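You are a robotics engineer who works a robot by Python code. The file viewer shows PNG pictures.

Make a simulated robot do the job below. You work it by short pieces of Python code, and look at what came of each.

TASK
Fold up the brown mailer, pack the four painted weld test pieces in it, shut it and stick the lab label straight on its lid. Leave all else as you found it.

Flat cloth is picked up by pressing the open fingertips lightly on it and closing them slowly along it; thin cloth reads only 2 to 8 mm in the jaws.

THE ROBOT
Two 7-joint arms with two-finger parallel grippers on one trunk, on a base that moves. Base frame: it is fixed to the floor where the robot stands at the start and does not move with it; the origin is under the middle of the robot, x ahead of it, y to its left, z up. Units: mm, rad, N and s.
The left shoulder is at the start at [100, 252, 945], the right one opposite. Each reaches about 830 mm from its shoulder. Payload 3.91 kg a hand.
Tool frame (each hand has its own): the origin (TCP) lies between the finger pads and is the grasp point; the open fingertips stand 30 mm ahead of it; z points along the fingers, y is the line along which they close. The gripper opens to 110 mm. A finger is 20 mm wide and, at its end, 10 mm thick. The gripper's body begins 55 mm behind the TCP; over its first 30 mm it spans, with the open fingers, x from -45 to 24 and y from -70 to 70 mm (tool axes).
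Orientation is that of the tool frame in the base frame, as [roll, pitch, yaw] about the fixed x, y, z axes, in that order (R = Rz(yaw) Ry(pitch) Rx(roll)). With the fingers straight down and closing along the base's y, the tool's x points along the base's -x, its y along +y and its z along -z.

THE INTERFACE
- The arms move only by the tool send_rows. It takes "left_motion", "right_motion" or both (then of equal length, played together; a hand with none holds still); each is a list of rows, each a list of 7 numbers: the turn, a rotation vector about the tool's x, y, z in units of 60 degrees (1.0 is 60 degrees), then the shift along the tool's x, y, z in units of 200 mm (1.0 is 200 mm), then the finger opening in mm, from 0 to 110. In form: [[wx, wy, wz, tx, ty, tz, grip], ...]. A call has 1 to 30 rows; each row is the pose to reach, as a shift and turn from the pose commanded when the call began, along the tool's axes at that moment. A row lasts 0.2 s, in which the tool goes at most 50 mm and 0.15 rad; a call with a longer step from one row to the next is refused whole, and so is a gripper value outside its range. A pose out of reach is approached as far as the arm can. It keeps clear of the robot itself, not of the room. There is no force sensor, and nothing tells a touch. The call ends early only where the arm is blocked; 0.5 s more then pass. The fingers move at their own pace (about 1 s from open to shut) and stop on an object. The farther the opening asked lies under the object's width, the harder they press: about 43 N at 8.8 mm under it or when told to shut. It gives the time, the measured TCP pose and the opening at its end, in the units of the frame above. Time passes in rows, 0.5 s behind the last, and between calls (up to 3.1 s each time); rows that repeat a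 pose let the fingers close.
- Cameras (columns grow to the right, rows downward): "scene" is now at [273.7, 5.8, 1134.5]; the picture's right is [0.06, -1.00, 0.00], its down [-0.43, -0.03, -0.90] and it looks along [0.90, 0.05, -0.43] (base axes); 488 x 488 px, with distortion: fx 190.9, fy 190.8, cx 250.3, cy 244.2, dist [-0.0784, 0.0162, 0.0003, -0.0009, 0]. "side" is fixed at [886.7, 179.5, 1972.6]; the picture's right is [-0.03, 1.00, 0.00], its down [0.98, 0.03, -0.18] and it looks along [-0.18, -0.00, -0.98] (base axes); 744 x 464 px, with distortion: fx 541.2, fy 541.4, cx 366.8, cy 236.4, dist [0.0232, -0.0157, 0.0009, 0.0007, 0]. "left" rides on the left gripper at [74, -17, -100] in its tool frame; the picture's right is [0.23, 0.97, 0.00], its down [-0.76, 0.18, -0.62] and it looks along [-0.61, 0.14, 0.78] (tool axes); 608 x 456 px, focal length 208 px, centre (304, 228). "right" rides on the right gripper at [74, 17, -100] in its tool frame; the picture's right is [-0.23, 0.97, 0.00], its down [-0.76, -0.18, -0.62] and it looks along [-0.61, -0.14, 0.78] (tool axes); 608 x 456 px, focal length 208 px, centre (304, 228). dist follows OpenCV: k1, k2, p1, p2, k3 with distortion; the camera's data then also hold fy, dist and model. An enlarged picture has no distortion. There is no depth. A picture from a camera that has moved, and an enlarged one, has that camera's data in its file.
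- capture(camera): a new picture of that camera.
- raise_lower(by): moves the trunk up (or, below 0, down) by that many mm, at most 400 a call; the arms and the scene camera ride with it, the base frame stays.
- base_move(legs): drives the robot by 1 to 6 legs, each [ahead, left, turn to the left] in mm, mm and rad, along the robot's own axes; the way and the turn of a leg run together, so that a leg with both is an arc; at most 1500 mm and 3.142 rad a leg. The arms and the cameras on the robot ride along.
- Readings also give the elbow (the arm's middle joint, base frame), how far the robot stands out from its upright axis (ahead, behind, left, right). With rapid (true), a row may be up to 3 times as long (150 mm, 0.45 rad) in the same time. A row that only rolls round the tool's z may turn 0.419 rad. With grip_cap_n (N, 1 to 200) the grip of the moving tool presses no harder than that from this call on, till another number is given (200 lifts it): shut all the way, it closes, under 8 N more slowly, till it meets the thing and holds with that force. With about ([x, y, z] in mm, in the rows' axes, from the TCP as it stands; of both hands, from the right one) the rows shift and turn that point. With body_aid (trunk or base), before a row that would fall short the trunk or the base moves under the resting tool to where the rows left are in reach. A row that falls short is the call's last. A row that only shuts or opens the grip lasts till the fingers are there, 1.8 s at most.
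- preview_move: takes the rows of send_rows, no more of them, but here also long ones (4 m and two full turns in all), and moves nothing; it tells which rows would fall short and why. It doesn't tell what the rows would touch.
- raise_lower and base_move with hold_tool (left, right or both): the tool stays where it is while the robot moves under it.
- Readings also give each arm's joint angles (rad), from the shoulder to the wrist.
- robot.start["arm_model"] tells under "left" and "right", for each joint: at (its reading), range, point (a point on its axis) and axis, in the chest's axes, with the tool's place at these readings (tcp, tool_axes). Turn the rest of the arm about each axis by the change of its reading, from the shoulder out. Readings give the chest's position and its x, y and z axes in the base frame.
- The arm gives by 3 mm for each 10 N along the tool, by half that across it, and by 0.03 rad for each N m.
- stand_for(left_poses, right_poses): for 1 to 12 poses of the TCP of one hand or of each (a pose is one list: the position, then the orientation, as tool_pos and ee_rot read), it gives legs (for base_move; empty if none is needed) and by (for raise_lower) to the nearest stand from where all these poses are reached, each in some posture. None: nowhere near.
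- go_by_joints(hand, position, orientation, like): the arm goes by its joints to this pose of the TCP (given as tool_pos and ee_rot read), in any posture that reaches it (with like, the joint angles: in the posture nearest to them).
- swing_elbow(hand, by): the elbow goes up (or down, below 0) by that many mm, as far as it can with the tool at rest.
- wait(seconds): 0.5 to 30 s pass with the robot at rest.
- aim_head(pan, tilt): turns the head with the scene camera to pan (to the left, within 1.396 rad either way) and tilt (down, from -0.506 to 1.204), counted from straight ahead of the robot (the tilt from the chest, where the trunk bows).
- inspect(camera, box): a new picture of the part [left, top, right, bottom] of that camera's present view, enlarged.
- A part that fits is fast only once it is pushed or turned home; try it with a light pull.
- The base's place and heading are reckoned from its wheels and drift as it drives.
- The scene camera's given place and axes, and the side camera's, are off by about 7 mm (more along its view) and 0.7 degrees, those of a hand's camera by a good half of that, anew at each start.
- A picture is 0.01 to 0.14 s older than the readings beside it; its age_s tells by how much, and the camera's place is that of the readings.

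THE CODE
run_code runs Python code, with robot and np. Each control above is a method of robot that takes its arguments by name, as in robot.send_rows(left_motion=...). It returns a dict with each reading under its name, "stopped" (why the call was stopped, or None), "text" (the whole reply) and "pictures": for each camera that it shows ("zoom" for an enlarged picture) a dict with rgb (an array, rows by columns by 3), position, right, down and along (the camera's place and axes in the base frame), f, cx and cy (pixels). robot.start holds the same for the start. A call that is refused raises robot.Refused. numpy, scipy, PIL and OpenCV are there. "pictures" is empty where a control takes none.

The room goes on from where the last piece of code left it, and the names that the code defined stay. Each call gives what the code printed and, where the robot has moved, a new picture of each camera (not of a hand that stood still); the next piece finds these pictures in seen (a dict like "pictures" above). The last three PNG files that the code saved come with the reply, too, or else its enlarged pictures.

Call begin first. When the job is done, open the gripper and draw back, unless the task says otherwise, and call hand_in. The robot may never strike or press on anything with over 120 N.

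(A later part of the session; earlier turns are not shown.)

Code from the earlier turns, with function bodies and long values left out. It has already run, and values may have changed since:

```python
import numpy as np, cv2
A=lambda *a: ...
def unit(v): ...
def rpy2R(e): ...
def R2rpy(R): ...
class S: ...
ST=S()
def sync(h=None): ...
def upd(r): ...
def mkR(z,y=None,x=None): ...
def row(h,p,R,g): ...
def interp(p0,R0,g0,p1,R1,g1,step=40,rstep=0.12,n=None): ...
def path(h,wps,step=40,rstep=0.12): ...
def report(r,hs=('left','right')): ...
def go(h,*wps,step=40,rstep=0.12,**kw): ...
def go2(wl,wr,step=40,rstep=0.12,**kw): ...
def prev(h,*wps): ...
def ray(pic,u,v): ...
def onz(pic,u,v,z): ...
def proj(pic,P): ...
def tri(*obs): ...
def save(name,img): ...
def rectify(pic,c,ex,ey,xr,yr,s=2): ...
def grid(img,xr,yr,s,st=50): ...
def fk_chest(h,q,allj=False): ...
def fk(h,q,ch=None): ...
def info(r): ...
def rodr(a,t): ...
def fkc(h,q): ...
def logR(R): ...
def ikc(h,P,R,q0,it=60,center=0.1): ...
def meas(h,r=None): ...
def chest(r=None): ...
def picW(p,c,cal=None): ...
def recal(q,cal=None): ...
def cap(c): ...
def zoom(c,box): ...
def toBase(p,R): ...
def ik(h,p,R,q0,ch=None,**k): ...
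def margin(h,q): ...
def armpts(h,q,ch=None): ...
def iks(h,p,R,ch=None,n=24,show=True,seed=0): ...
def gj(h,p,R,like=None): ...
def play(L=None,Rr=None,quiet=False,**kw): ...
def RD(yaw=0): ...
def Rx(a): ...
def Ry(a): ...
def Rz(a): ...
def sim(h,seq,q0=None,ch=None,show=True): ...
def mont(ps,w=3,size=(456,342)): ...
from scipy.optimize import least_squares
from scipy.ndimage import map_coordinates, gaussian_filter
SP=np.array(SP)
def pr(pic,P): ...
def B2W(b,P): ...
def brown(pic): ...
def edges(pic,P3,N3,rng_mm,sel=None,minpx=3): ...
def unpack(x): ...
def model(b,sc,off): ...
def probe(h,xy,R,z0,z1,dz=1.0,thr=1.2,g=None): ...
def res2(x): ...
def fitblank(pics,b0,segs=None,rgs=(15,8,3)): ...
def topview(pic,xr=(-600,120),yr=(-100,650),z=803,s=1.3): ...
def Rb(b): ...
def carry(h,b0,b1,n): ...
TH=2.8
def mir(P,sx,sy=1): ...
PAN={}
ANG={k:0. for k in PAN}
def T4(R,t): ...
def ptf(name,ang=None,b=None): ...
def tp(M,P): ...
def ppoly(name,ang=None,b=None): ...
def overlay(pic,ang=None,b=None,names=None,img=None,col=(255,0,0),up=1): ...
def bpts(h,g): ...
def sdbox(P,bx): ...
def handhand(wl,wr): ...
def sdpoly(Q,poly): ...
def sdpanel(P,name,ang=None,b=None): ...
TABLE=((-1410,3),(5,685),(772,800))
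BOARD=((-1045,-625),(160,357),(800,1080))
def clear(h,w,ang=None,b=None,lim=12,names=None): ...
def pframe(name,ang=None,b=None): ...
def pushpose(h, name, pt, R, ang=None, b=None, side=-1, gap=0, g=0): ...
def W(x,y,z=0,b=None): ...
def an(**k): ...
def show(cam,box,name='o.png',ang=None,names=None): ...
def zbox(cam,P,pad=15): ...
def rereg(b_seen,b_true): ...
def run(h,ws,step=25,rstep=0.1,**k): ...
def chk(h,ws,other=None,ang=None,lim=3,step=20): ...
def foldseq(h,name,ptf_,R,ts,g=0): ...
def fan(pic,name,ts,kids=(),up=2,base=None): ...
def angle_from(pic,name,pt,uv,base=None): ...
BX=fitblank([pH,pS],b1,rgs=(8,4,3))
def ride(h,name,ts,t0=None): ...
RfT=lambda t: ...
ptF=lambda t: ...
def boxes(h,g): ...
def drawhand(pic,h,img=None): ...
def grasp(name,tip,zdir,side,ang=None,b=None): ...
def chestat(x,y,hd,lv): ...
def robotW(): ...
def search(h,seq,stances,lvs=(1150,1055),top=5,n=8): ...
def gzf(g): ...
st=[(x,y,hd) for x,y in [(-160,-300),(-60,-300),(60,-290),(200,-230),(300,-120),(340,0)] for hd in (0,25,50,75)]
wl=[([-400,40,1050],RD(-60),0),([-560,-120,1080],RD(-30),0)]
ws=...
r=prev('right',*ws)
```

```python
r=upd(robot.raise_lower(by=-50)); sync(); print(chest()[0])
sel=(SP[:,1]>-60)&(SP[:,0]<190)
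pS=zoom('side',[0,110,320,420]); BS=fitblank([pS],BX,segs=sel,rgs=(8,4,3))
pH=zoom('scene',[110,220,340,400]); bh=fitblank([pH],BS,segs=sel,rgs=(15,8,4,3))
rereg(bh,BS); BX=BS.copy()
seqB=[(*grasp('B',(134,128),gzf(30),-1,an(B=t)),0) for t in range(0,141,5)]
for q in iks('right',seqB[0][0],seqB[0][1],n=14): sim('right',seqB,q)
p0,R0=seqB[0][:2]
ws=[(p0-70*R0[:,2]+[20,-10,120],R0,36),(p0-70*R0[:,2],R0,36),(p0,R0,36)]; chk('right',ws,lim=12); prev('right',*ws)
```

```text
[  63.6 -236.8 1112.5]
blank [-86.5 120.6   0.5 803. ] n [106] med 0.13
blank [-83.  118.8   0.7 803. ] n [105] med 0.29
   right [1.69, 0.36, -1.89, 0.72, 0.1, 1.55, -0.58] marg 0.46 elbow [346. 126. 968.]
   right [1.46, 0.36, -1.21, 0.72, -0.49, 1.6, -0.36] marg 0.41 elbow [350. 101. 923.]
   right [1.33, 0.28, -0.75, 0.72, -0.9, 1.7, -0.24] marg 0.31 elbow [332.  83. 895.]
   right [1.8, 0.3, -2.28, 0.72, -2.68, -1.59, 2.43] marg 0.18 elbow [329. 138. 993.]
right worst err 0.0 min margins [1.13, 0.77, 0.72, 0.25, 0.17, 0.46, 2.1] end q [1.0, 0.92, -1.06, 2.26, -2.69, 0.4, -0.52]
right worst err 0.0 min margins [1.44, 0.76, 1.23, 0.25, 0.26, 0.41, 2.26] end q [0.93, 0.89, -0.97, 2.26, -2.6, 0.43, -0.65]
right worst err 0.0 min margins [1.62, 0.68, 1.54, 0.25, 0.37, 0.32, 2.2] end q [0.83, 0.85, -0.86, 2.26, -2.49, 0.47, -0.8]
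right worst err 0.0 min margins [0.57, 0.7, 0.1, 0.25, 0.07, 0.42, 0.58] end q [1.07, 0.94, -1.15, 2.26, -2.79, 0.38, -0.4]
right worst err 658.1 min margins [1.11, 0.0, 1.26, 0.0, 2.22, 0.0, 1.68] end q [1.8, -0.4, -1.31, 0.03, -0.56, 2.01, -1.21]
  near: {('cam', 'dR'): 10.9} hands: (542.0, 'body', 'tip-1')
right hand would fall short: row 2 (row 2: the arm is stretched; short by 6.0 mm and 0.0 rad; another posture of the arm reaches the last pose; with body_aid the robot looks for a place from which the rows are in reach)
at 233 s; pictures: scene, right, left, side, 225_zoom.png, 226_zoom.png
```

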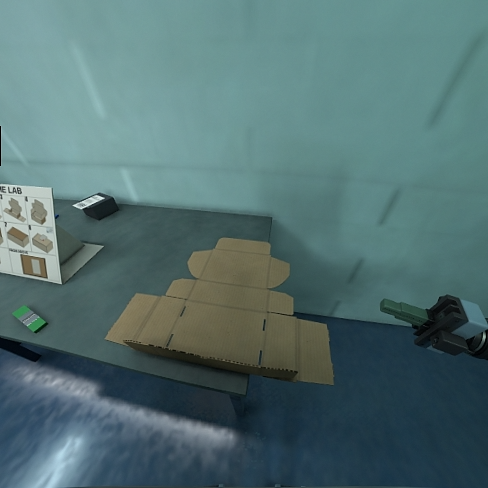

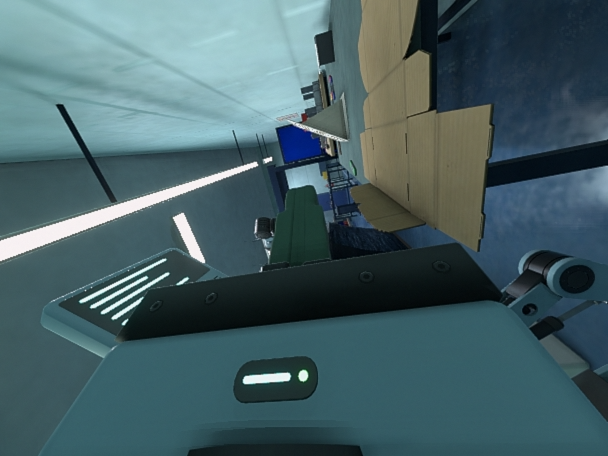

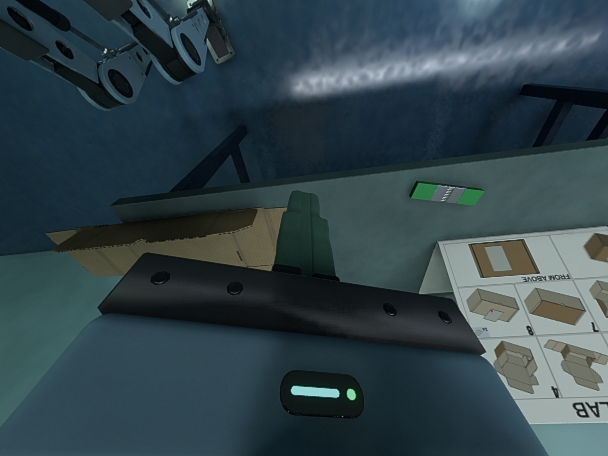

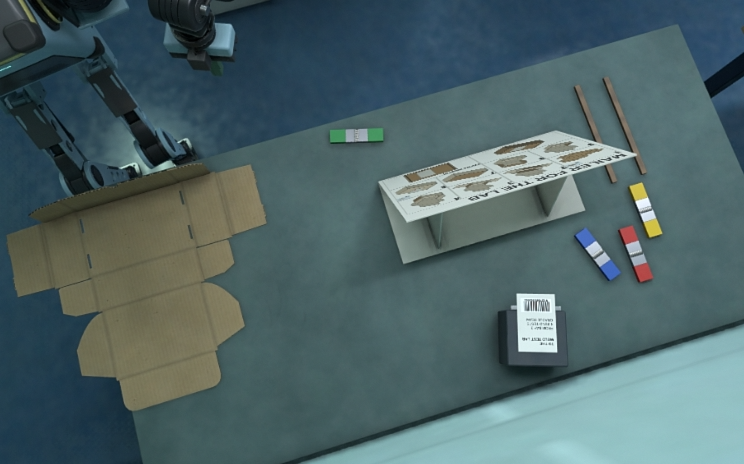

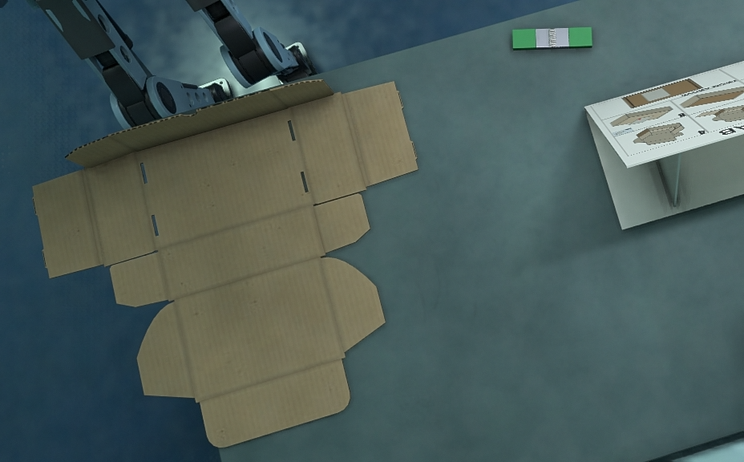

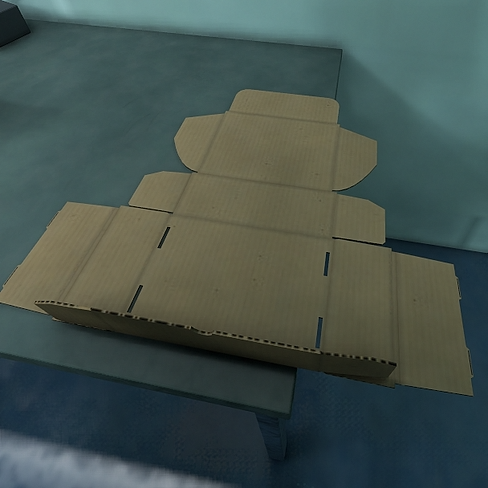

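```python
Rpre=grasp('B',(134,128),gzf(15),-1,an(B=0))[1]
pre=W(205,122,1.5)-30*Rpre[:,2]
ws=[(pre+[10,0,130],Rpre,36),(pre,Rpre,36),(p0,R0,36)]; chk('right',ws,lim=12); r=prev('right',*ws)
if 'every row' in r['text']:
    run('right',ws[:2],step=25); run('right',ws[2:],step=12)
    p=show('scene',[230,250,360,380])
```

```text
right worst err 0.0 min margins [1.55, 0.74, 1.49, 0.39, 2.26, 0.39, 2.38] end q [1.42, 0.34, -1.08, 0.72, -0.6, 1.62, -0.32]
  near: {('cam', 'dR'): 10.9} hands: (542.0, 'body', 'tip-1')
every row is in reach
t=235.8 stopped=None
  right: p=[145.9 252.  801.1] err=[-0.4 -0.4 -0.4] rerr=[0.  0.1 0.1] gap=36.1 q=[1.178, 0.656, -0.906, 1.168, -0.571, 1.33, -0.257]
t=238.1 stopped=None
  right: p=[ 73.  264.9 802.7] err=[ 0.8 -0.1  1.2] rerr=[-0.1  0.1  0.1] gap=36.1 q=[1.4, 0.337, -1.016, 0.728, -0.656, 1.63, -0.297]
at 238 s; pictures: scene, right, side, o.png
```

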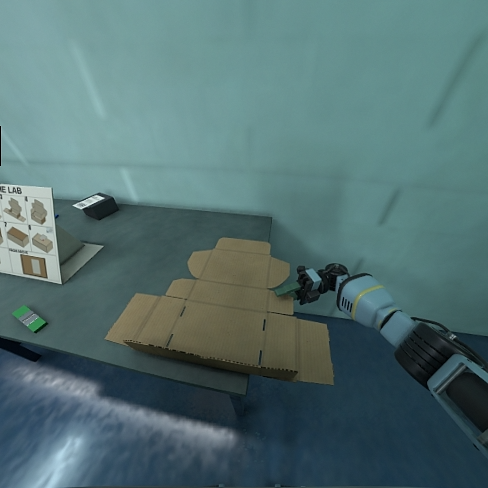

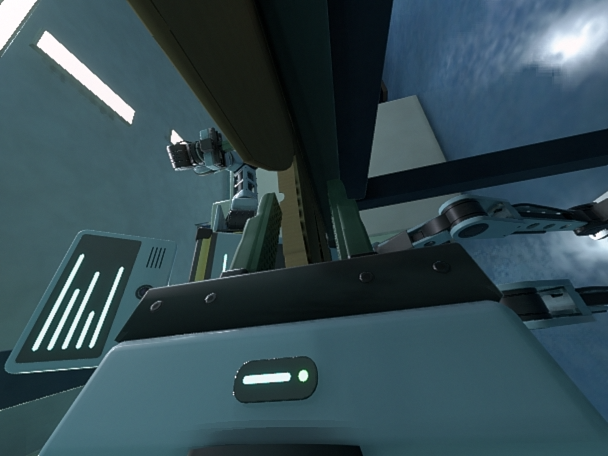

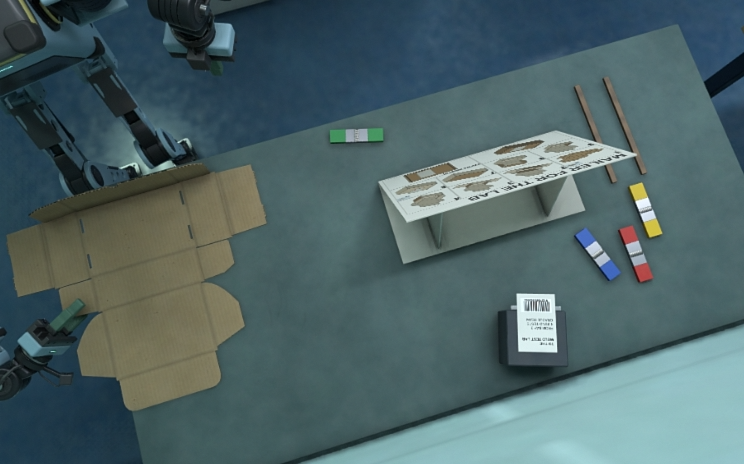

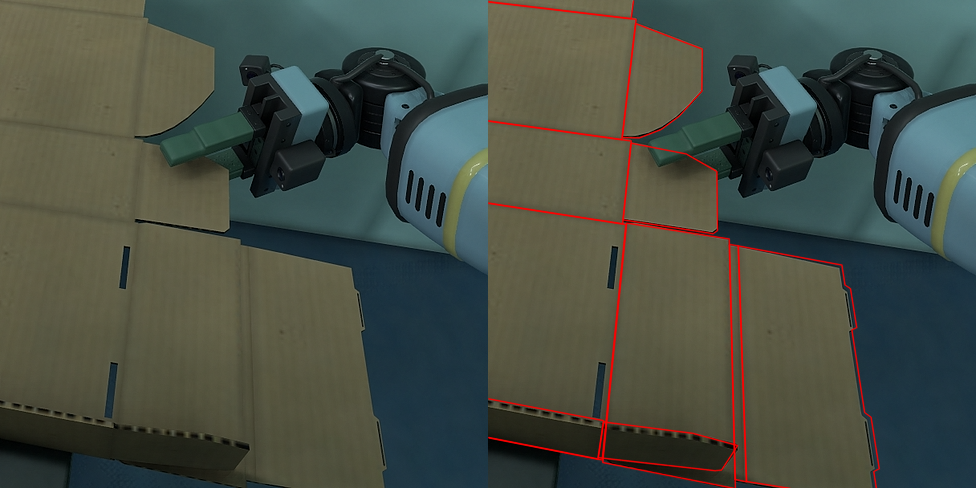

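```python
go('right',(None,None,0,6),grip_cap_n=200)
play(None,seqB[1:10])
p=show('scene',[140,180,360,400],ang=an(B=45))
```

```text
t=239.9 stopped=None
  right: p=[ 73.3 263.8 801.8] err=[ 1.1 -1.2  0.3] rerr=[-0.  -0.   0.1] gap=2.2 q=[1.396, 0.34, -1.014, 0.738, -0.656, 1.625, -0.295]
t=242.2 stopped=None
  right: p=[ 74.6 244.7 849.2] err=[ 2.2 -0.8  0.7] rerr=[-0.5  0.4 -0.1] gap=2.4 q=[1.37, 0.613, -0.974, 1.398, -0.962, 1.227, -0.555]
at 242 s; pictures: scene, right, side, o.png
```

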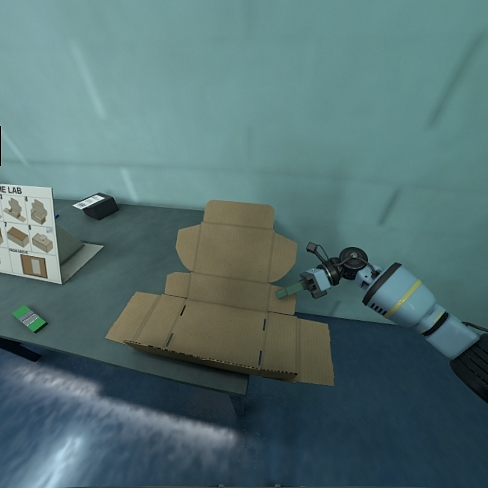

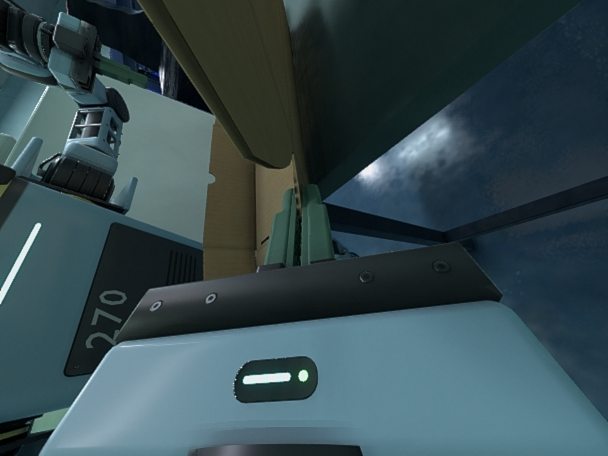

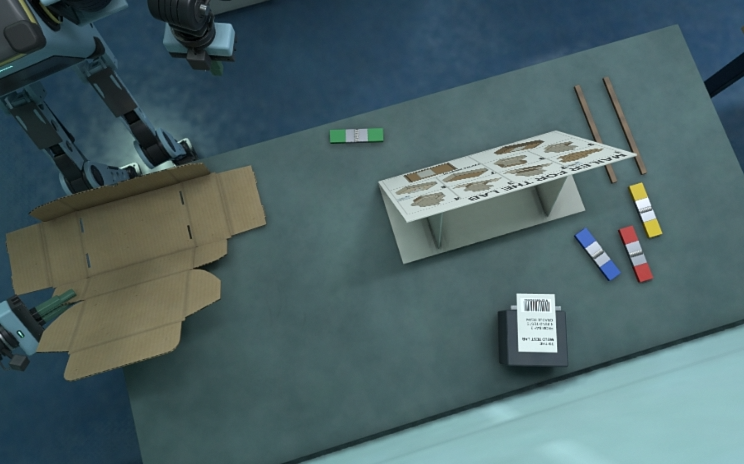

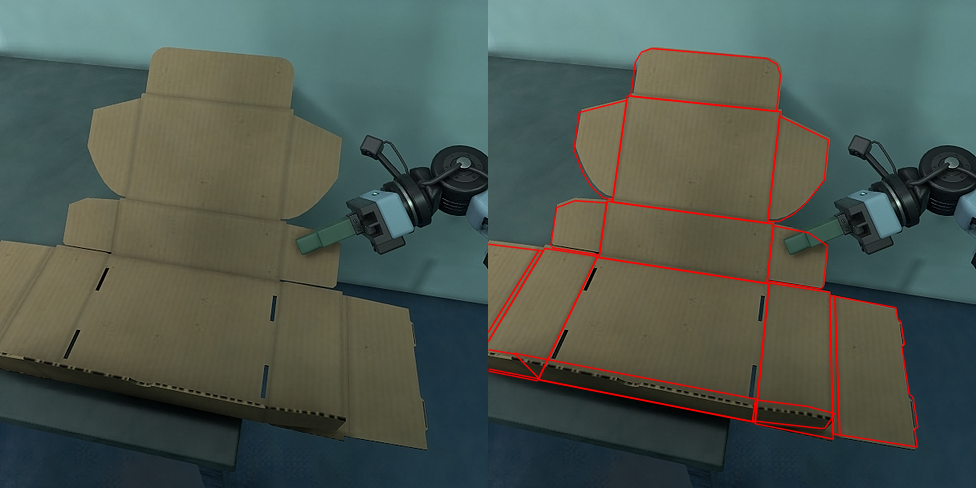

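```python
play(None,seqB[10:24])
p=show('scene',[110,180,380,450],ang=an(B=115))
```

```text
t=245.5 stopped=None
  right: p=[ 74.1 170.1 862.6] err=[ 1.  -0.3  0.8] rerr=[-0.4  0.1 -0.1] gap=1.8 q=[1.176, 0.911, -1.026, 2.182, -1.988, 0.578, -0.639]
at 245 s; pictures: scene, right, side, o.png
```

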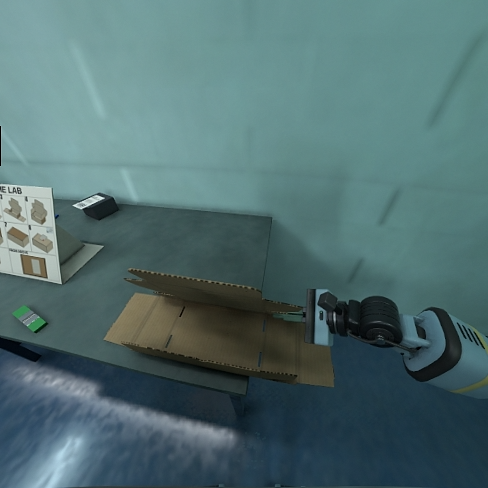

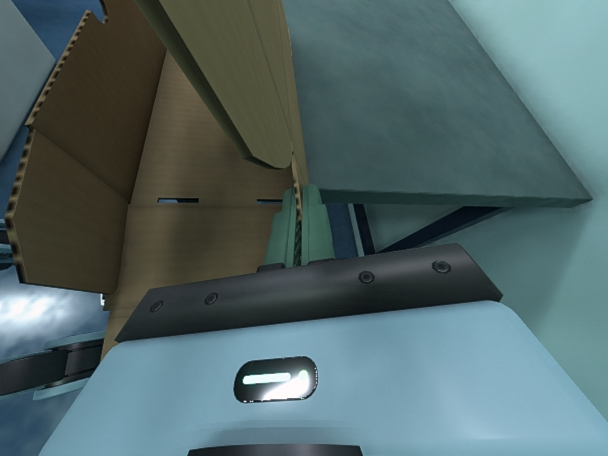

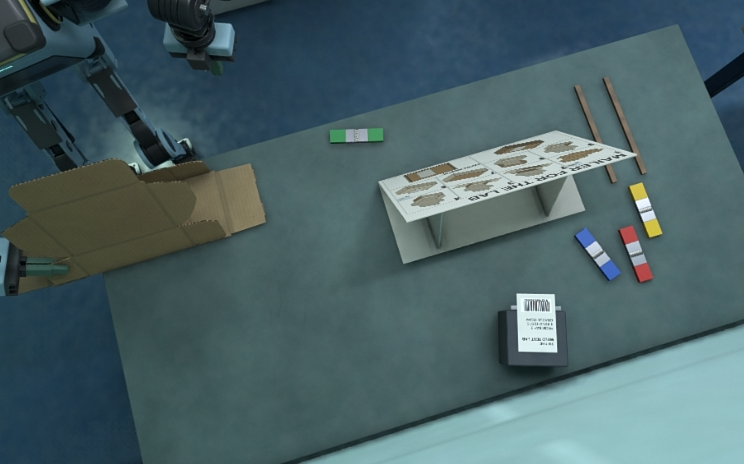

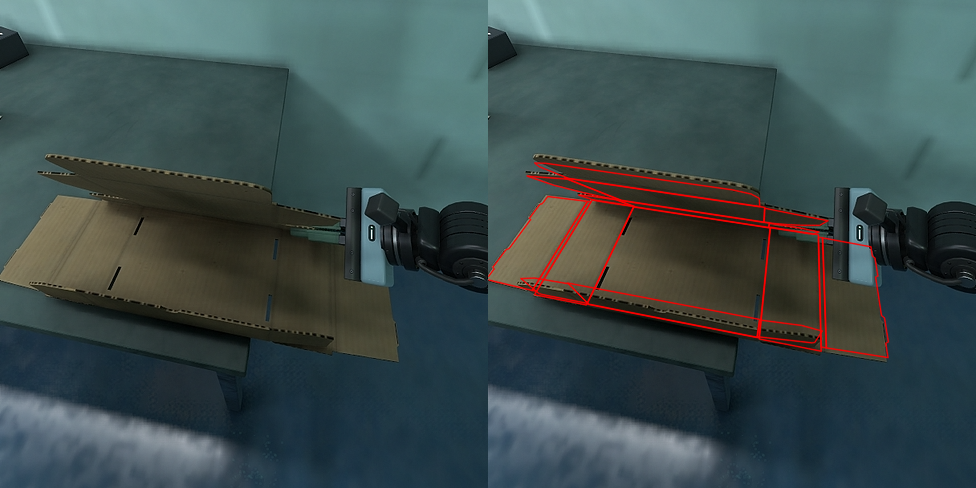

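```python
gB=lambda t:(*grasp('B',(134,128),gzf(30),-1,an(B=t)),0)
play(None,[gB(t) for t in (120,125,130,134,137,137)])
p1=zoom('scene',[110,180,380,450]); 
play(None,[gB(t) for t in (132,126,120,114,108,102,96,90)])
go('right',(None,None,30,4))
p2=zoom('scene',[110,150,380,420])
save('o.png',np.hstack([overlay(p1,an(B=137)),overlay(p2,an(B=90))]))
```

```text
t=246.9 stopped=None
  right: p=[ 74.9 149.5 848.6] err=[ 1.6 -0.3  1.7] rerr=[-0.2  0.2 -0. ] gap=1.8 q=[0.949, 0.902, -0.974, 2.264, -2.519, 0.447, -0.646]
t=248.9 stopped=None
  right: p=[ 73.2 197.9 869.6] err=[ 0.4 -0.6  1.6] rerr=[-0.2 -0.1  0.3] gap=1.8 q=[1.328, 0.852, -1.045, 1.963, -1.45, 0.763, -0.693]
t=250.1 stopped=None
  right: p=[ 73.2 197.8 869.7] err=[ 0.4 -0.7  1.7] rerr=[-0.1 -0.2  0.2] gap=30.1 q=[1.328, 0.852, -1.045, 1.963, -1.452, 0.763, -0.693]
at 250 s; pictures: scene, right, side, o.png
```

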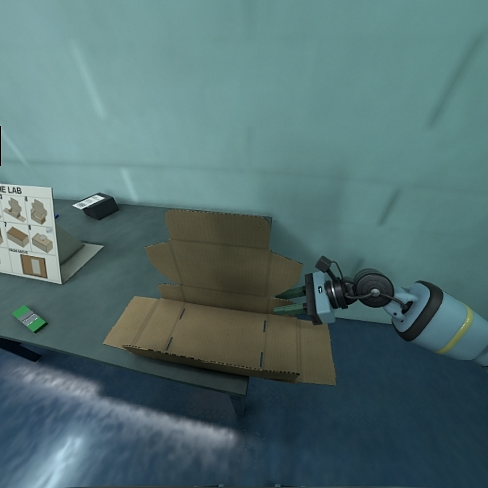

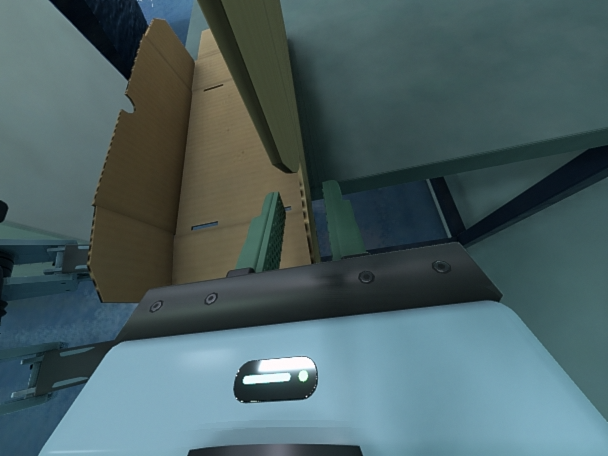

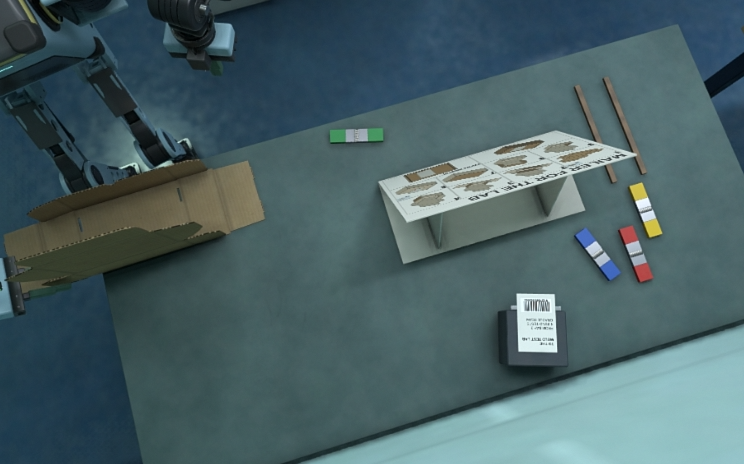

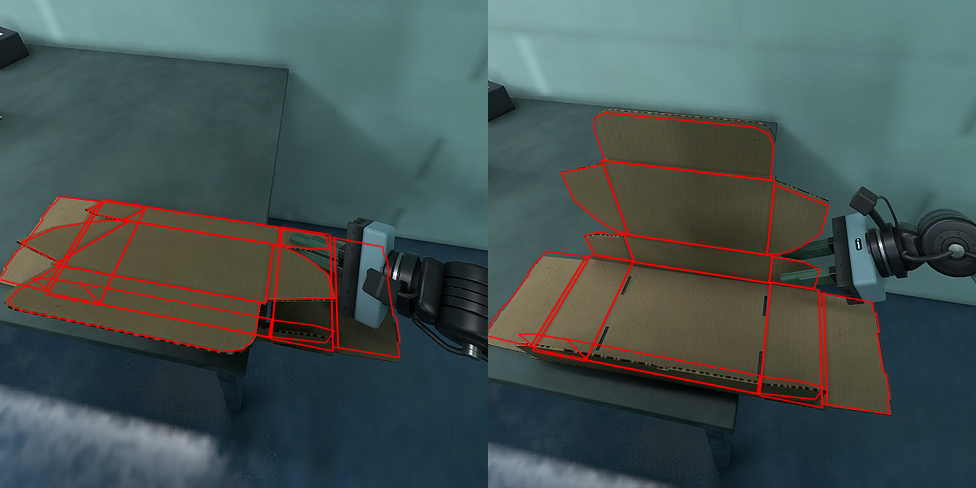

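```python
ANG['B']=88.5
p,R=ST.cmd['right']; go('right',(p+[75,0,30],),step=15)
go('right',(p+[130,-70,60],))
def edgesamples(step=9):
    out=[]
    for n,(par,h,d,poly) in PAN.items():
        V=A(poly); c=V.mean(0)
        for i in range(len(V)):
            a,b_=V[i],V[(i+1)%len(V)]; L=np.linalg.norm(b_-a)
            if L<12: continue
            t=(b_-a)/L; nn=A(t[1],-t[0]); nn*=np.sign(nn@((a+b_)/2-c))
            for s in np.linspace(4,L-4,max(1,int(L/step))): out.append((n,a+t*s,t,nn))
    return out
ES=edgesamples(); ESN=np.array([e[0] for e in ES]); ESP=np.array([e[1] for e in ES]); EST=np.array([e[2] for e in ES]); ESNn=np.array([e[3] for e in ES])
def espts(ang,b,idx=None,vec=False):
    P=np.zeros((len(ES),3)); T=P.copy(); N=P.copy(); M_=P.copy()
    for n in PAN:
        m=ESN==n
        if m.any():
            M=ptf(n,ang,b); P[m]=tp(M,ESP[m]); T[m]=EST[m]@M[:3,:2].T; N[m]=ESNn[m]@M[:3,:2].T; M_[m]=M[:3,2]
    return (P,T,N,M_) if vec else P
def maskmodel(pic,ang,b):
    m=np.zeros(pic['rgb'].shape[:2],np.uint8)
    for n in PAN:
        uv=pr(pic,ppoly(n,ang,b))
        if np.isfinite(uv).all() and np.abs(uv).max()<3e4: cv2.fillPoly(m,[uv.round().astype(np.int32)],1)
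    return m
def fitbox(pics,free=(),rgs=(8,5,3),pose=True,skip=(),apply=True,pri=15):
    global BX
    ang=dict(ANG); b=BX.copy(); free=list(free); x=np.r_[b[:3],[ang[f] for f in free]]; x0=x.copy()
    def un(x):
        a=dict(ang); a.update(dict(zip(free,x[3:]))); return a,(A(*x[:3],b[3]) if pose else b)
    for rg in rgs:
        a,bb=un(x); P,T,N,Mn=espts(a,bb,vec=True); E=[]
        for pic in pics:
            uv=pr(pic,P); ut=pr(pic,P+T)-uv; mk=maskmodel(pic,a,bb); H,W_=mk.shape; im=brown(pic); e=[]
            dist=np.linalg.norm(P-pic['position'],axis=1); un_=pr(pic,P+N)-uv; um=pr(pic,P+Mn)-uv
            for i in range(len(P)):
                if ESN[i] in skip or not np.isfinite(uv[i]).all() or not np.isfinite(ut[i]).all(): continue
                sc=pic['f']/((P[i]-pic['position'])@pic['along']); t=unit(ut[i]); n=A(t[1],-t[0]); n*=np.sign(n@un_[i]) or 1
                Rg=max(2.5,rg*sc); s=np.arange(-Rg-2,Rg+2,0.25); hw=abs(um[i]@n)*TH/2; u0=uv[i]+n*hw; pts=u0+s[:,None]*n
                if pts.min()<1 or pts[:,0].max()>W_-2 or pts[:,1].max()>H-2: continue
                o=(uv[i]+n*max(3,2*sc)).round().astype(int)
                if mk[min(H-1,o[1]),min(W_-1,o[0])] or mk[int(pts[-1,1]),int(pts[-1,0])]: continue
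                v=np.mean([map_coordinates(im,[(pts+t*k)[:,1],(pts+t*k)[:,0]],order=1,mode='nearest') for k in (-2,-1,0,1,2)],0)
                g=v[:-8]-v[8:]; k=g.argmax()
                if g[k]<7 or v[k]<3 or k<2 or k>len(g)-3 or v[min(len(v)-1,k+12)]>6: continue
                e.append((i,*(uv[i]+n*(s[0]+0.25*(k+4))),*n,sc))
            E.append(np.array(e).reshape(-1,6))
        def rs(x):
            P=espts(*un(x))
            return np.r_[np.concatenate([((pr(p,P[e[:,0].astype(int)])-e[:,1:3])*e[:,3:5]).sum(1)/e[:,5] for p,e in zip(pics,E) if len(e)]),(x-x0)/pri]
        s_=least_squares(rs,x,loss='cauchy'); x=s_.x
    a,bb=un(x); cov=np.sqrt(np.diag(np.linalg.inv(s_.jac.T@s_.jac)))
    print('box',bb[:3],{f:(round(float(a[f]),1),round(float(c),1)) for f,c in zip(free,cov[3:])},'n',[len(e) for e in E],'med %.2f'%np.median(np.abs(s_.fun)))
    if apply: ANG.update(a); BX=bb
    return a,bb
def side_by(pics,name='o.png',h=460,ang=None):
    ims=[]
    for p in pics:
        im=overlay(p,ang); ims.append(cv2.resize(im,(int(im.shape[1]*h/im.shape[0]),h)))
    save(name,np.hstack(ims))
BX=BX+[0,-3,1.2,0]
pH=zoom('scene',[90,180,360,420]); pS=zoom('side',[0,130,280,310]); pL=cap('left')
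fitbox([pH,pS],['F','B','lid','eFR','eFL','eBR','eBL','oR','iR','dR','dL','tuck'])
side_by([pH,pS])
```

```text
t=251.7 stopped=None
  right: p=[148.8 197.4 898.1] err=[ 1.  -1.1  0.1] rerr=[-0.  -0.1  0.3] gap=30.1 q=[1.271, 1.052, -0.916, 2.021, -1.229, 0.831, -0.853]
t=252.8 stopped=None
  right: p=[203.7 128.2 927.6] err=[ 0.9 -0.3 -0.4] rerr=[-0.1 -0.2  0.1] gap=30.1 q=[1.121, 1.379, -0.805, 2.281, -1.031, 0.731, -0.955]
box [-84.1 115.6   1.5] {'F': (85.4, 0.2), 'B': (87.3, 0.5), 'lid': (0.3, 0.8), 'eFR': (4.7, 0.7), 'eFL': (-0.6, 0.4), 'eBR': (-0.1, 1.0), 'eBL': (-0.4, 0.6), 'oR': (0.1, 0.6), 'iR': (-3.1, 1.3), 'dR': (-1.1, 0.9), 'dL': (-0.6, 0.7), 'tuck': (-1.9, 1.1)} n [185, 104] med 0.37
at 253 s; pictures: scene, right, side, o.png
```

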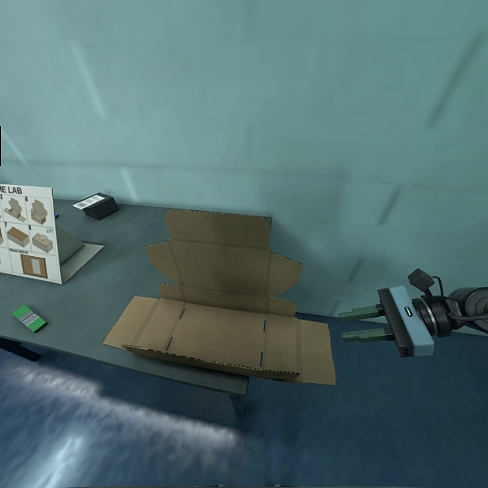

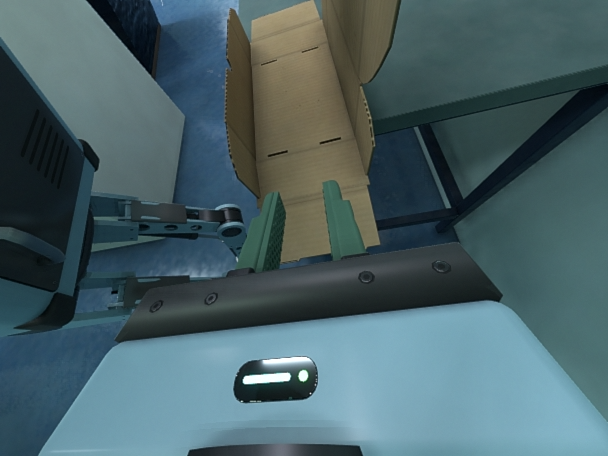

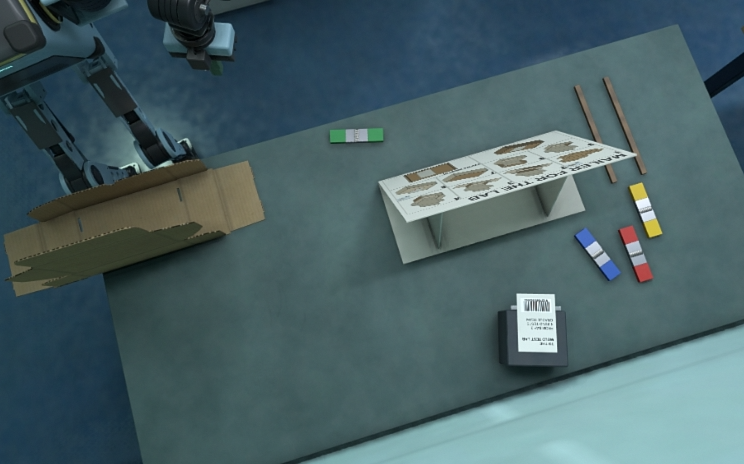

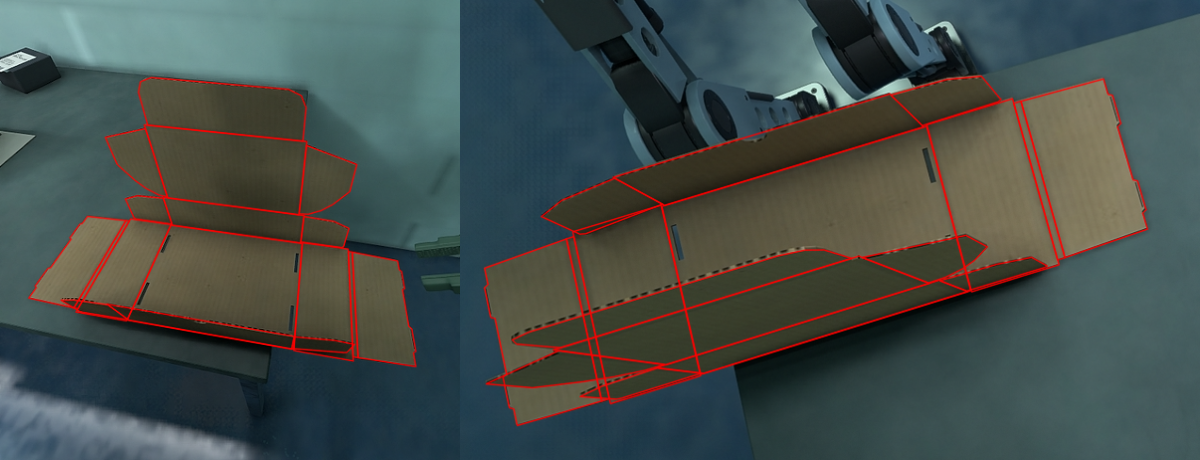

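```python
pR=zoom('right',[190,0,410,200])
fitbox([pR],['F','B','lid','eFR','eBR','oR'],rgs=(4,3),apply=False)
save('o.png',np.hstack([fan(pR,'F',[84,90,96],up=1),fan(pR,'B',[84,90,96],up=1)]))
save('o2.png',overlay(pR,up=2))
```

```text
box [-82.5 116.9   1.5] {'F': (86.4, 0.5), 'B': (86.9, 0.8), 'lid': (4.9, 1.6), 'eFR': (5.6, 2.9), 'eBR': (0.5, 0.8), 'oR': (2.7, 4.0)} n [83] med 0.19
at 253 s; pictures: o.png, o2.png
```

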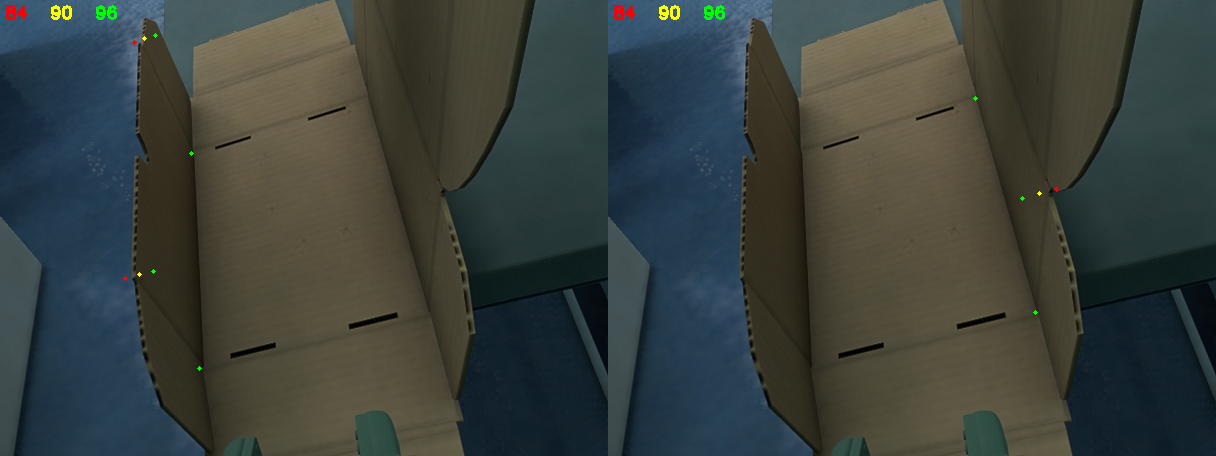

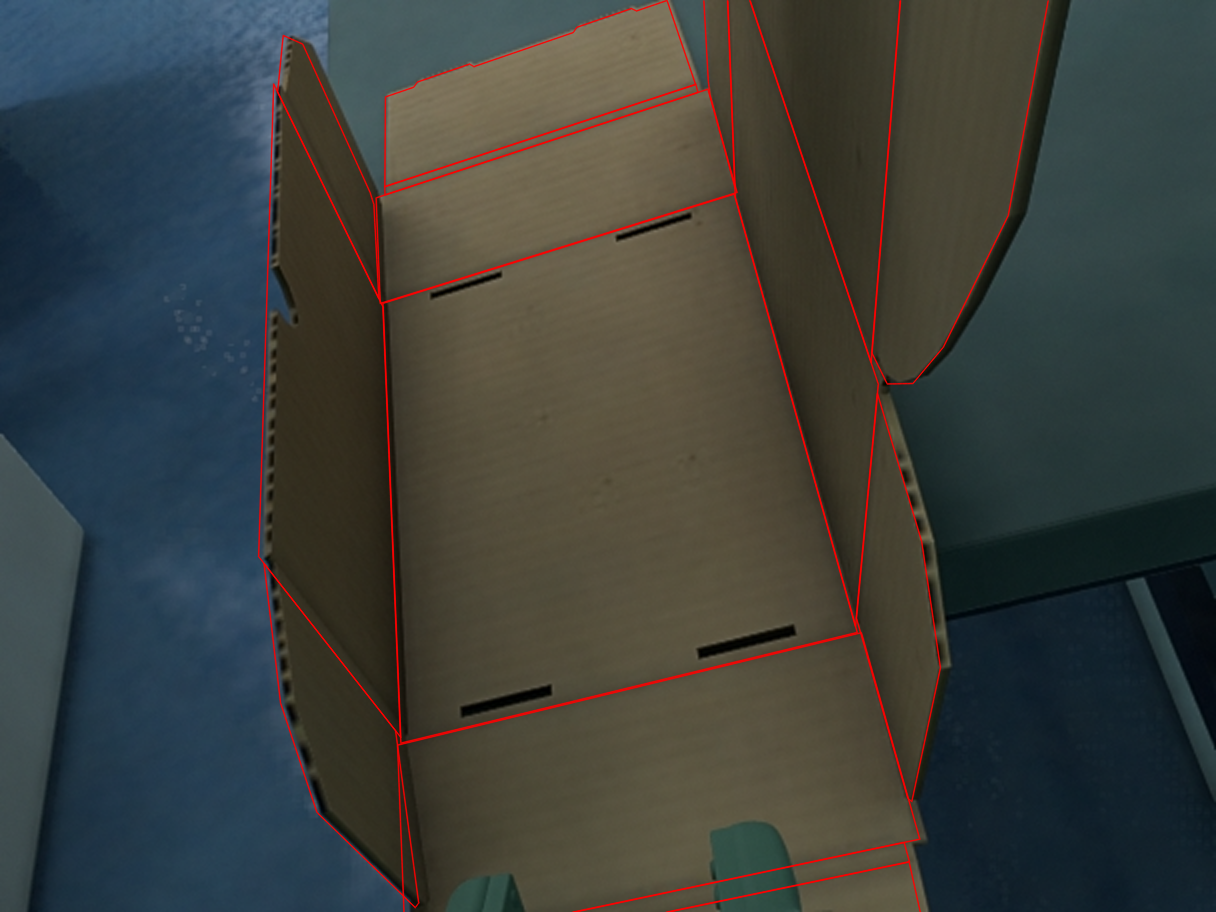

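```python
ANG.update(F=86.3,B=87.2,oR=-1,iR=-2); BX=A(-83.5,116.2,1.5,803)
def armclear(h,q,ang=None,ch=None):
    P=armpts(h,q,ch); L=np.vstack([np.linspace(P[3],P[5],12),np.linspace(P[1],P[3],8)]); rad=np.r_[[62]*10,50,50,[65]*8]
    o=[(round(float((sdpanel(L,n,ang)-rad).min())),n) for n in ('lid','tuck','dL','dR','F','B','iL','iR')]+[(round(float((sdbox(L,BOARD)-rad).min())),'board'),(round(float((sdbox(L,TABLE)-rad).min())),'table')]
    return min(o)
def RB(R): return Rz(BX[2])@R
hold=(W(-45,-8,27),RB(RD(0)),70)
wl=[(W(-150,-60,200),RB(RD(0)),70),(W(-45,-8,150),hold[1],70),(W(-45,-8,45),hold[1],70)]
chk('left',wl,lim=15); _,qs=sim('left',path('left',wl)); print([armclear('left',q) for q in qs[::3]])
ReB=lambda t: RB(Rz(np.interp(t,[0,60,140],[8,-5,-30]))@Ry(45)@RD(0))
ptB=lambda t:(172,114)
sqB=foldseq('right','eBR',ptB,ReB,range(0,141,7))
for t,w in list(zip(range(0,141,7),sqB))[::4]: print(t,w[0],clear('right',w,an(eBR=t),lim=12),handhand(hold,w))
for q in iks('right',sqB[0][0],sqB[0][1],n=12): sim('right',sqB,q)
```

```text
left worst err 0.0 min margins [0.77, 0.93, 0.84, 0.09, 0.93, 0.09, 1.69] end q [2.03, 0.63, -1.72, 2.07, 1.44, -1.43, 1.31]
  near: {('tip-1', 'bot'): 12.1} hands: (237.7, 'body', 'tip-1')
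left worst err 0.0 min margins [0.85, 1.02, 0.9, 0.09, 0.94, 0.08, 1.69] end q [1.98, 0.64, -1.67, 2.07, 1.42, -1.47, 1.3]
[(276, 'tuck'), (170, 'tuck'), (93, 'tuck'), (49, 'tuck')]
0 [107.  214.5 859.6] [(0.0, 'tipb1', 'eBR'), (0.8, 'fin1', 'eBR'), (3.7, 'fin-1', 'eBR')] (165.4, 'body', 'tip1')
28 [106.7 183.7 861. ] [(-0.0, 'tip1', 'eBR'), (4.4, 'fin1', 'eBR'), (10.2, 'fin-1', 'eBR'), (10.3, 'body', 'dR')] (154.0, 'body', 'tip1')
56 [ 93.2 157.3 862.1] [(-0.0, 'tip1', 'eBR'), (8.7, 'fin1', 'eBR')] (135.3, 'body', 'tip1')
84 [ 68.4 138.9 862.9] [(-0.0, 'tip1', 'eBR'), (11.8, 'fin1', 'eBR')] (109.5, 'body', 'tip1')
112 [ 38.  134.6 862.9] [(0.0, 'tip1', 'eBR')] (81.2, 'body', 'tip1')
140 [ 13.  142.4 862.3] [(-0.0, 'tip1', 'eBR'), (11.7, 'fin1', 'eBR')] (61.3, 'body', 'fin1')
   right [2.16, 0.84, -2.0, 1.86, 2.22, -0.61, 0.55] marg 0.56 elbow [ 492.  100. 1108.]
   right [1.09, 0.54, -0.5, 1.86, -1.74, 1.51, -2.35] marg 0.50 elbow [432.  29. 871.]
   right [-0.91, 2.32, 1.04, 1.86, 2.31, -0.57, 0.48] marg 0.24 elbow [ 486.  104. 1123.]
right worst err 0.0 min margins [0.86, 1.04, 0.63, 0.22, 0.71, 0.88, 0.74] end q [1.5, 0.63, -1.33, 2.27, 0.65, -1.13, 2.26]
right worst err 0.0 min margins [1.74, 0.95, 1.52, 0.22, 0.35, 0.54, 0.66] end q [1.23, 0.55, -1.05, 2.27, -2.51, 1.28, -1.1]
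right worst err 194.3 min margins [0.24, 0.0, 1.52, 0.18, 0.0, 1.32, 1.68] end q [-0.52, 2.57, 0.59, 2.33, 2.86, 0.68, 0.58]
at 253 s; pictures: none, as the robot has not moved
```

```python
run('left',wl,step=30); go('left',(hold[0],None,None,5))
R0=ReB(0); p0=pushpose('right','eBR',ptB(0),R0,an(eBR=0),gap=5)
ws=[(p0+[75,-20,50],R0,0),(p0+[45,0,10],R0,0),(p0,R0,0)]; chk('right',ws,lim=8); run('right',ws,step=15)
play(None,sqB+[sqB[-1]])
p1=zoom('scene',[200,250,340,390])
play(None,foldseq('right','eBR',ptB,ReB,range(132,60,-10)))
p2=zoom('scene',[200,250,340,390]); p3=cap('right')
save('o.png',np.hstack([fan(p1,'eBR',[130,140,150],up=1)[:456],fan(p2,'eBR',[80,90,100],up=1)[:456],fan(p3,'eBR',[80,90,100],up=1)]))
```

```text
t=256.5 stopped=None
  left: p=[-127.7  107.1  848.1] err=[0.6 0.1 3.1] rerr=[ 0.  -0.1  0. ] gap=69.3 q=[1.833, 0.637, -1.48, 2.072, 1.36, -1.613, 1.281]
t=257.6 stopped=None
  left: p=[-128.2  108.3  832. ] err=[0.  1.3 5. ] rerr=[ 0.2 -0.   0.1] gap=69.3 q=[1.803, 0.635, -1.497, 2.058, 1.321, -1.592, 1.272]
right worst err 0.0 min margins [1.57, 1.19, 1.58, 0.26, 1.38, 0.79, 0.58] end q [1.4, 0.79, -0.98, 1.84, -1.48, 1.15, -2.35]
  near: {('tipb1', 'eBR'): 4.4, ('fin1', 'eBR'): 5.3, ('fin-1', 'eBR'): 7.6} hands: (167.5, 'body', 'tip1')
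t=263.0 stopped=None
  right: p=[107.4 219.  860.6] err=[ 0.6 -0.5  1.3] rerr=[-0.1  0.2 -0. ] gap=0.0 q=[1.356, 0.775, -0.918, 1.843, -1.506, 1.183, -2.342]
t=267.5 stopped=None
  right: p=[ 13.6 141.  864.5] err=[ 0.6 -1.4  2.2] rerr=[0.  0.1 0.1] gap=0.0 q=[1.206, 0.534, -1.014, 2.278, -2.51, 1.306, -1.127]
t=269.5 stopped=None
  right: p=[ 89.9 152.4 863.6] err=[ 1.1 -0.   1.3] rerr=[0.2 0.2 0.1] gap=0.0 q=[1.267, 0.859, -0.965, 2.201, -1.855, 1.026, -1.805]
at 270 s; pictures: scene, right, left, side, o.png
```

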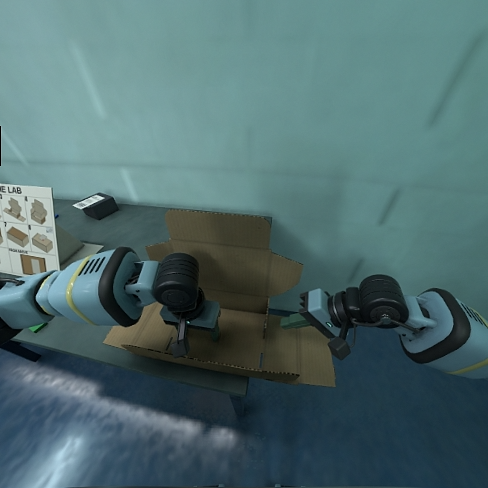

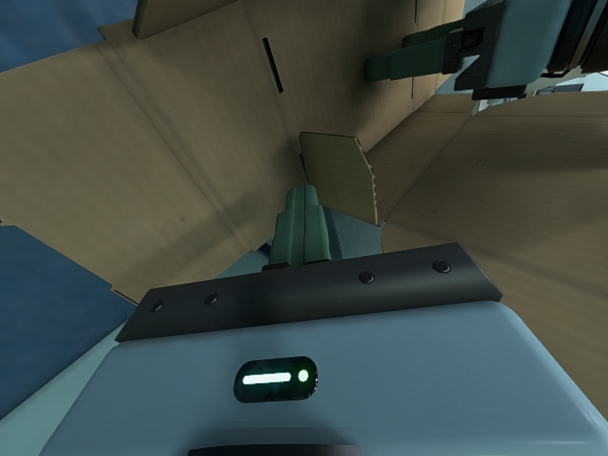

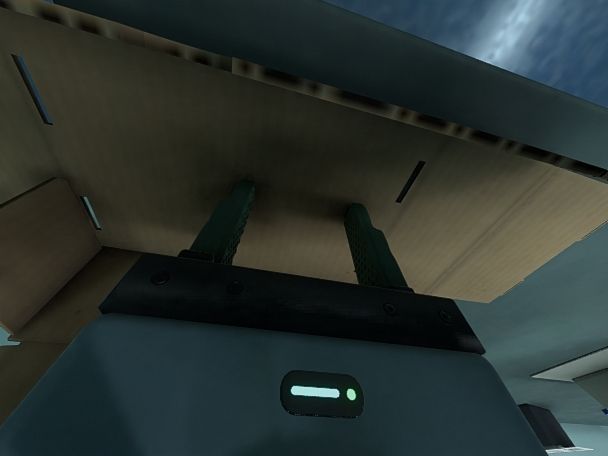

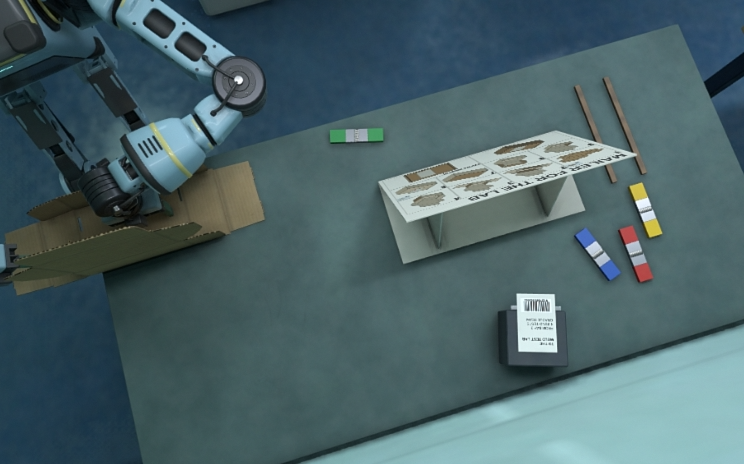

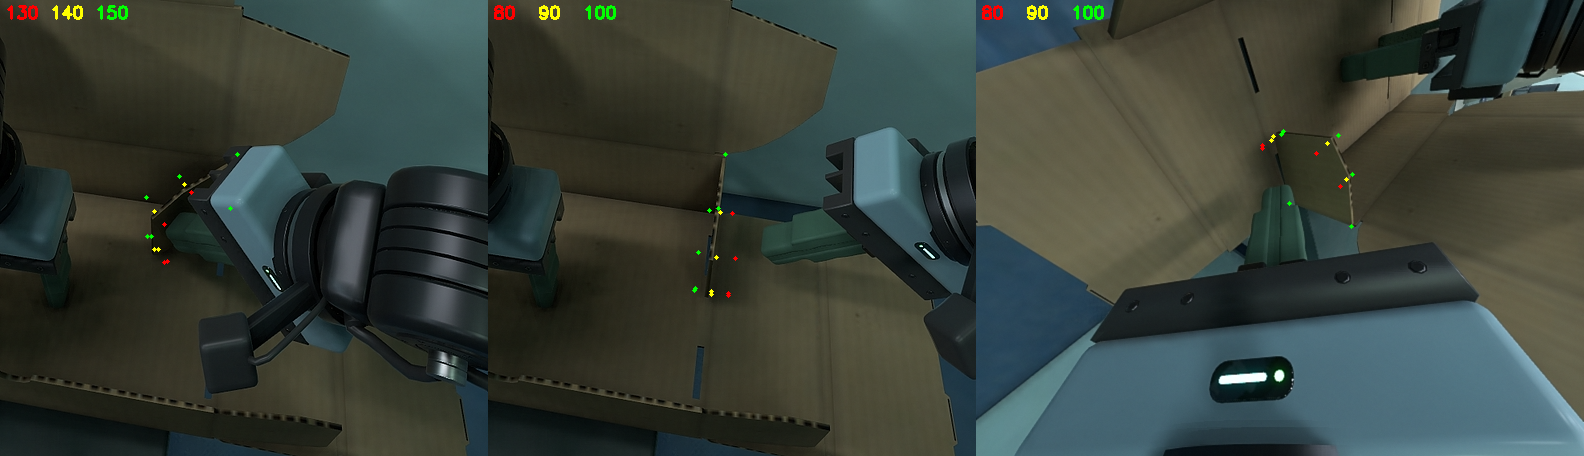

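```python
ANG['eBR']=93
ptFe=lambda t:(172,-114)
for nm,Rf_ in dict(a=lambda t:RB(Rz(np.interp(t,[0,140],[0,25]))@Ry(np.interp(t,[0,140],[10,30]))@RD(0)),b=lambda t:RB(Rz(np.interp(t,[0,140],[0,20]))@Ry(np.interp(t,[0,140],[20,35]))@RD(-20)),c=lambda t:RB(Rz(np.interp(t,[0,140],[10,25]))@Ry(np.interp(t,[0,140],[5,30]))@RD(20))).items():
    sq=foldseq('right','eFR',ptFe,Rf_,range(0,141,7)); print(nm)
    for t,w in list(zip(range(0,141,7),sq))[::5]: print(t,w[0],clear('right',w,an(eFR=t),lim=12),handhand(hold,w))
    sim('right',path('right',[(sq[0][0]+[40,0,60],sq[0][1],0)])+sq)
```

```text
a
0 [ 96.1  28.4 867.6] [(-0.0, 'fin1', 'eFR'), (0.5, 'fin-1', 'eFR'), (0.5, 'tipb1', 'eFR')] (112.8, 'body2', 'body')
35 [ 96.7  62.  869.1] [(-0.0, 'fin1', 'eFR'), (1.8, 'tipb1', 'eFR'), (7.7, 'fin-1', 'eFR')] (112.1, 'body2', 'body')
70 [ 74.4  92.1 870.2] [(-0.0, 'tip1', 'eFR'), (1.3, 'fin1', 'eFR')] (94.8, 'body2', 'body')
105 [ 40.3 101.8 869.8] [(0.0, 'tip1', 'eFR'), (5.5, 'fin1', 'eFR')] (66.2, 'body2', 'body')
140 [ 10.7  91.4 867.8] [(-0.0, 'tip1', 'eFR'), (6.1, 'fin1', 'eFR')] (41.9, 'body2', 'body')
right worst err 18.9 min margins [1.1, 0.95, 1.05, 0.0, 0.98, 0.36, 1.02] end q [1.81, 0.55, -1.49, 2.06, -1.61, 1.14, -1.98]
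b
0 [101.2  23.9 865.9] [(0.1, 'fin1', 'eFR'), (2.5, 'tipb1', 'eFR'), (5.9, 'fin-1', 'eFR')] (134.7, 'body2', 'body')
35 [101.1  62.3 867.6] [(0.2, 'fin1', 'eFR'), (2.3, 'tipb1', 'eFR'), (12.0, 'fin-1', 'eFR')] (129.8, 'body2', 'body')
70 [ 76.8  92.8 868.7] [(-0.0, 'tip1', 'eFR'), (4.6, 'fin1', 'eFR')] (108.5, 'body2', 'body')
105 [ 43.8 102.  868.3] [(0.0, 'tip1', 'eFR'), (7.2, 'fin1', 'eFR')] (82.1, 'body2', 'body')
140 [ 12.7  90.3 866.4] [(-0.0, 'tip1', 'eFR'), (8.0, 'fin1', 'eFR')] (53.0, 'body2', 'body')
right worst err 66.4 min margins [1.26, 1.0, 1.16, 0.0, 0.89, 0.46, 1.38] end q [1.7, 0.6, -1.4, 2.11, -1.67, 1.1, -1.58]
c
0 [ 93.6  22.3 867.5] [(0.2, 'fin-1', 'eFR'), (3.2, 'tipb-1', 'eFR'), (7.5, 'fin1', 'eFR')] (115.2, 'cam', 'body')
35 [ 91.9  66.2 869.8] [(0.0, 'tipb1', 'eFR'), (0.1, 'fin1', 'eFR'), (0.5, 'fin-1', 'eFR')] (108.1, 'body2', 'body')
70 [ 72.5  92.7 870.7] [(-0.0, 'fin1', 'eFR'), (0.0, 'tipb1', 'eFR'), (8.2, 'fin-1', 'eFR')] (92.3, 'body2', 'body')
105 [ 41.  102.6 870.1] [(0.0, 'tip1', 'eFR'), (4.5, 'fin1', 'eFR')] (69.8, 'body2', 'body')
140 [ 10.   90.7 867.8] [(-0.0, 'tip1', 'eFR'), (6.3, 'fin1', 'eFR'), (8.2, 'wrist', 'dR')] (48.8, 'body2', 'body')
right worst err 2.1 min margins [1.02, 0.93, 0.97, 0.0, 1.02, 0.37, 0.68] end q [1.84, 0.55, -1.52, 2.07, -1.6, 1.11, -2.33]
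at 270 s; pictures: none, as the robot has not moved
```

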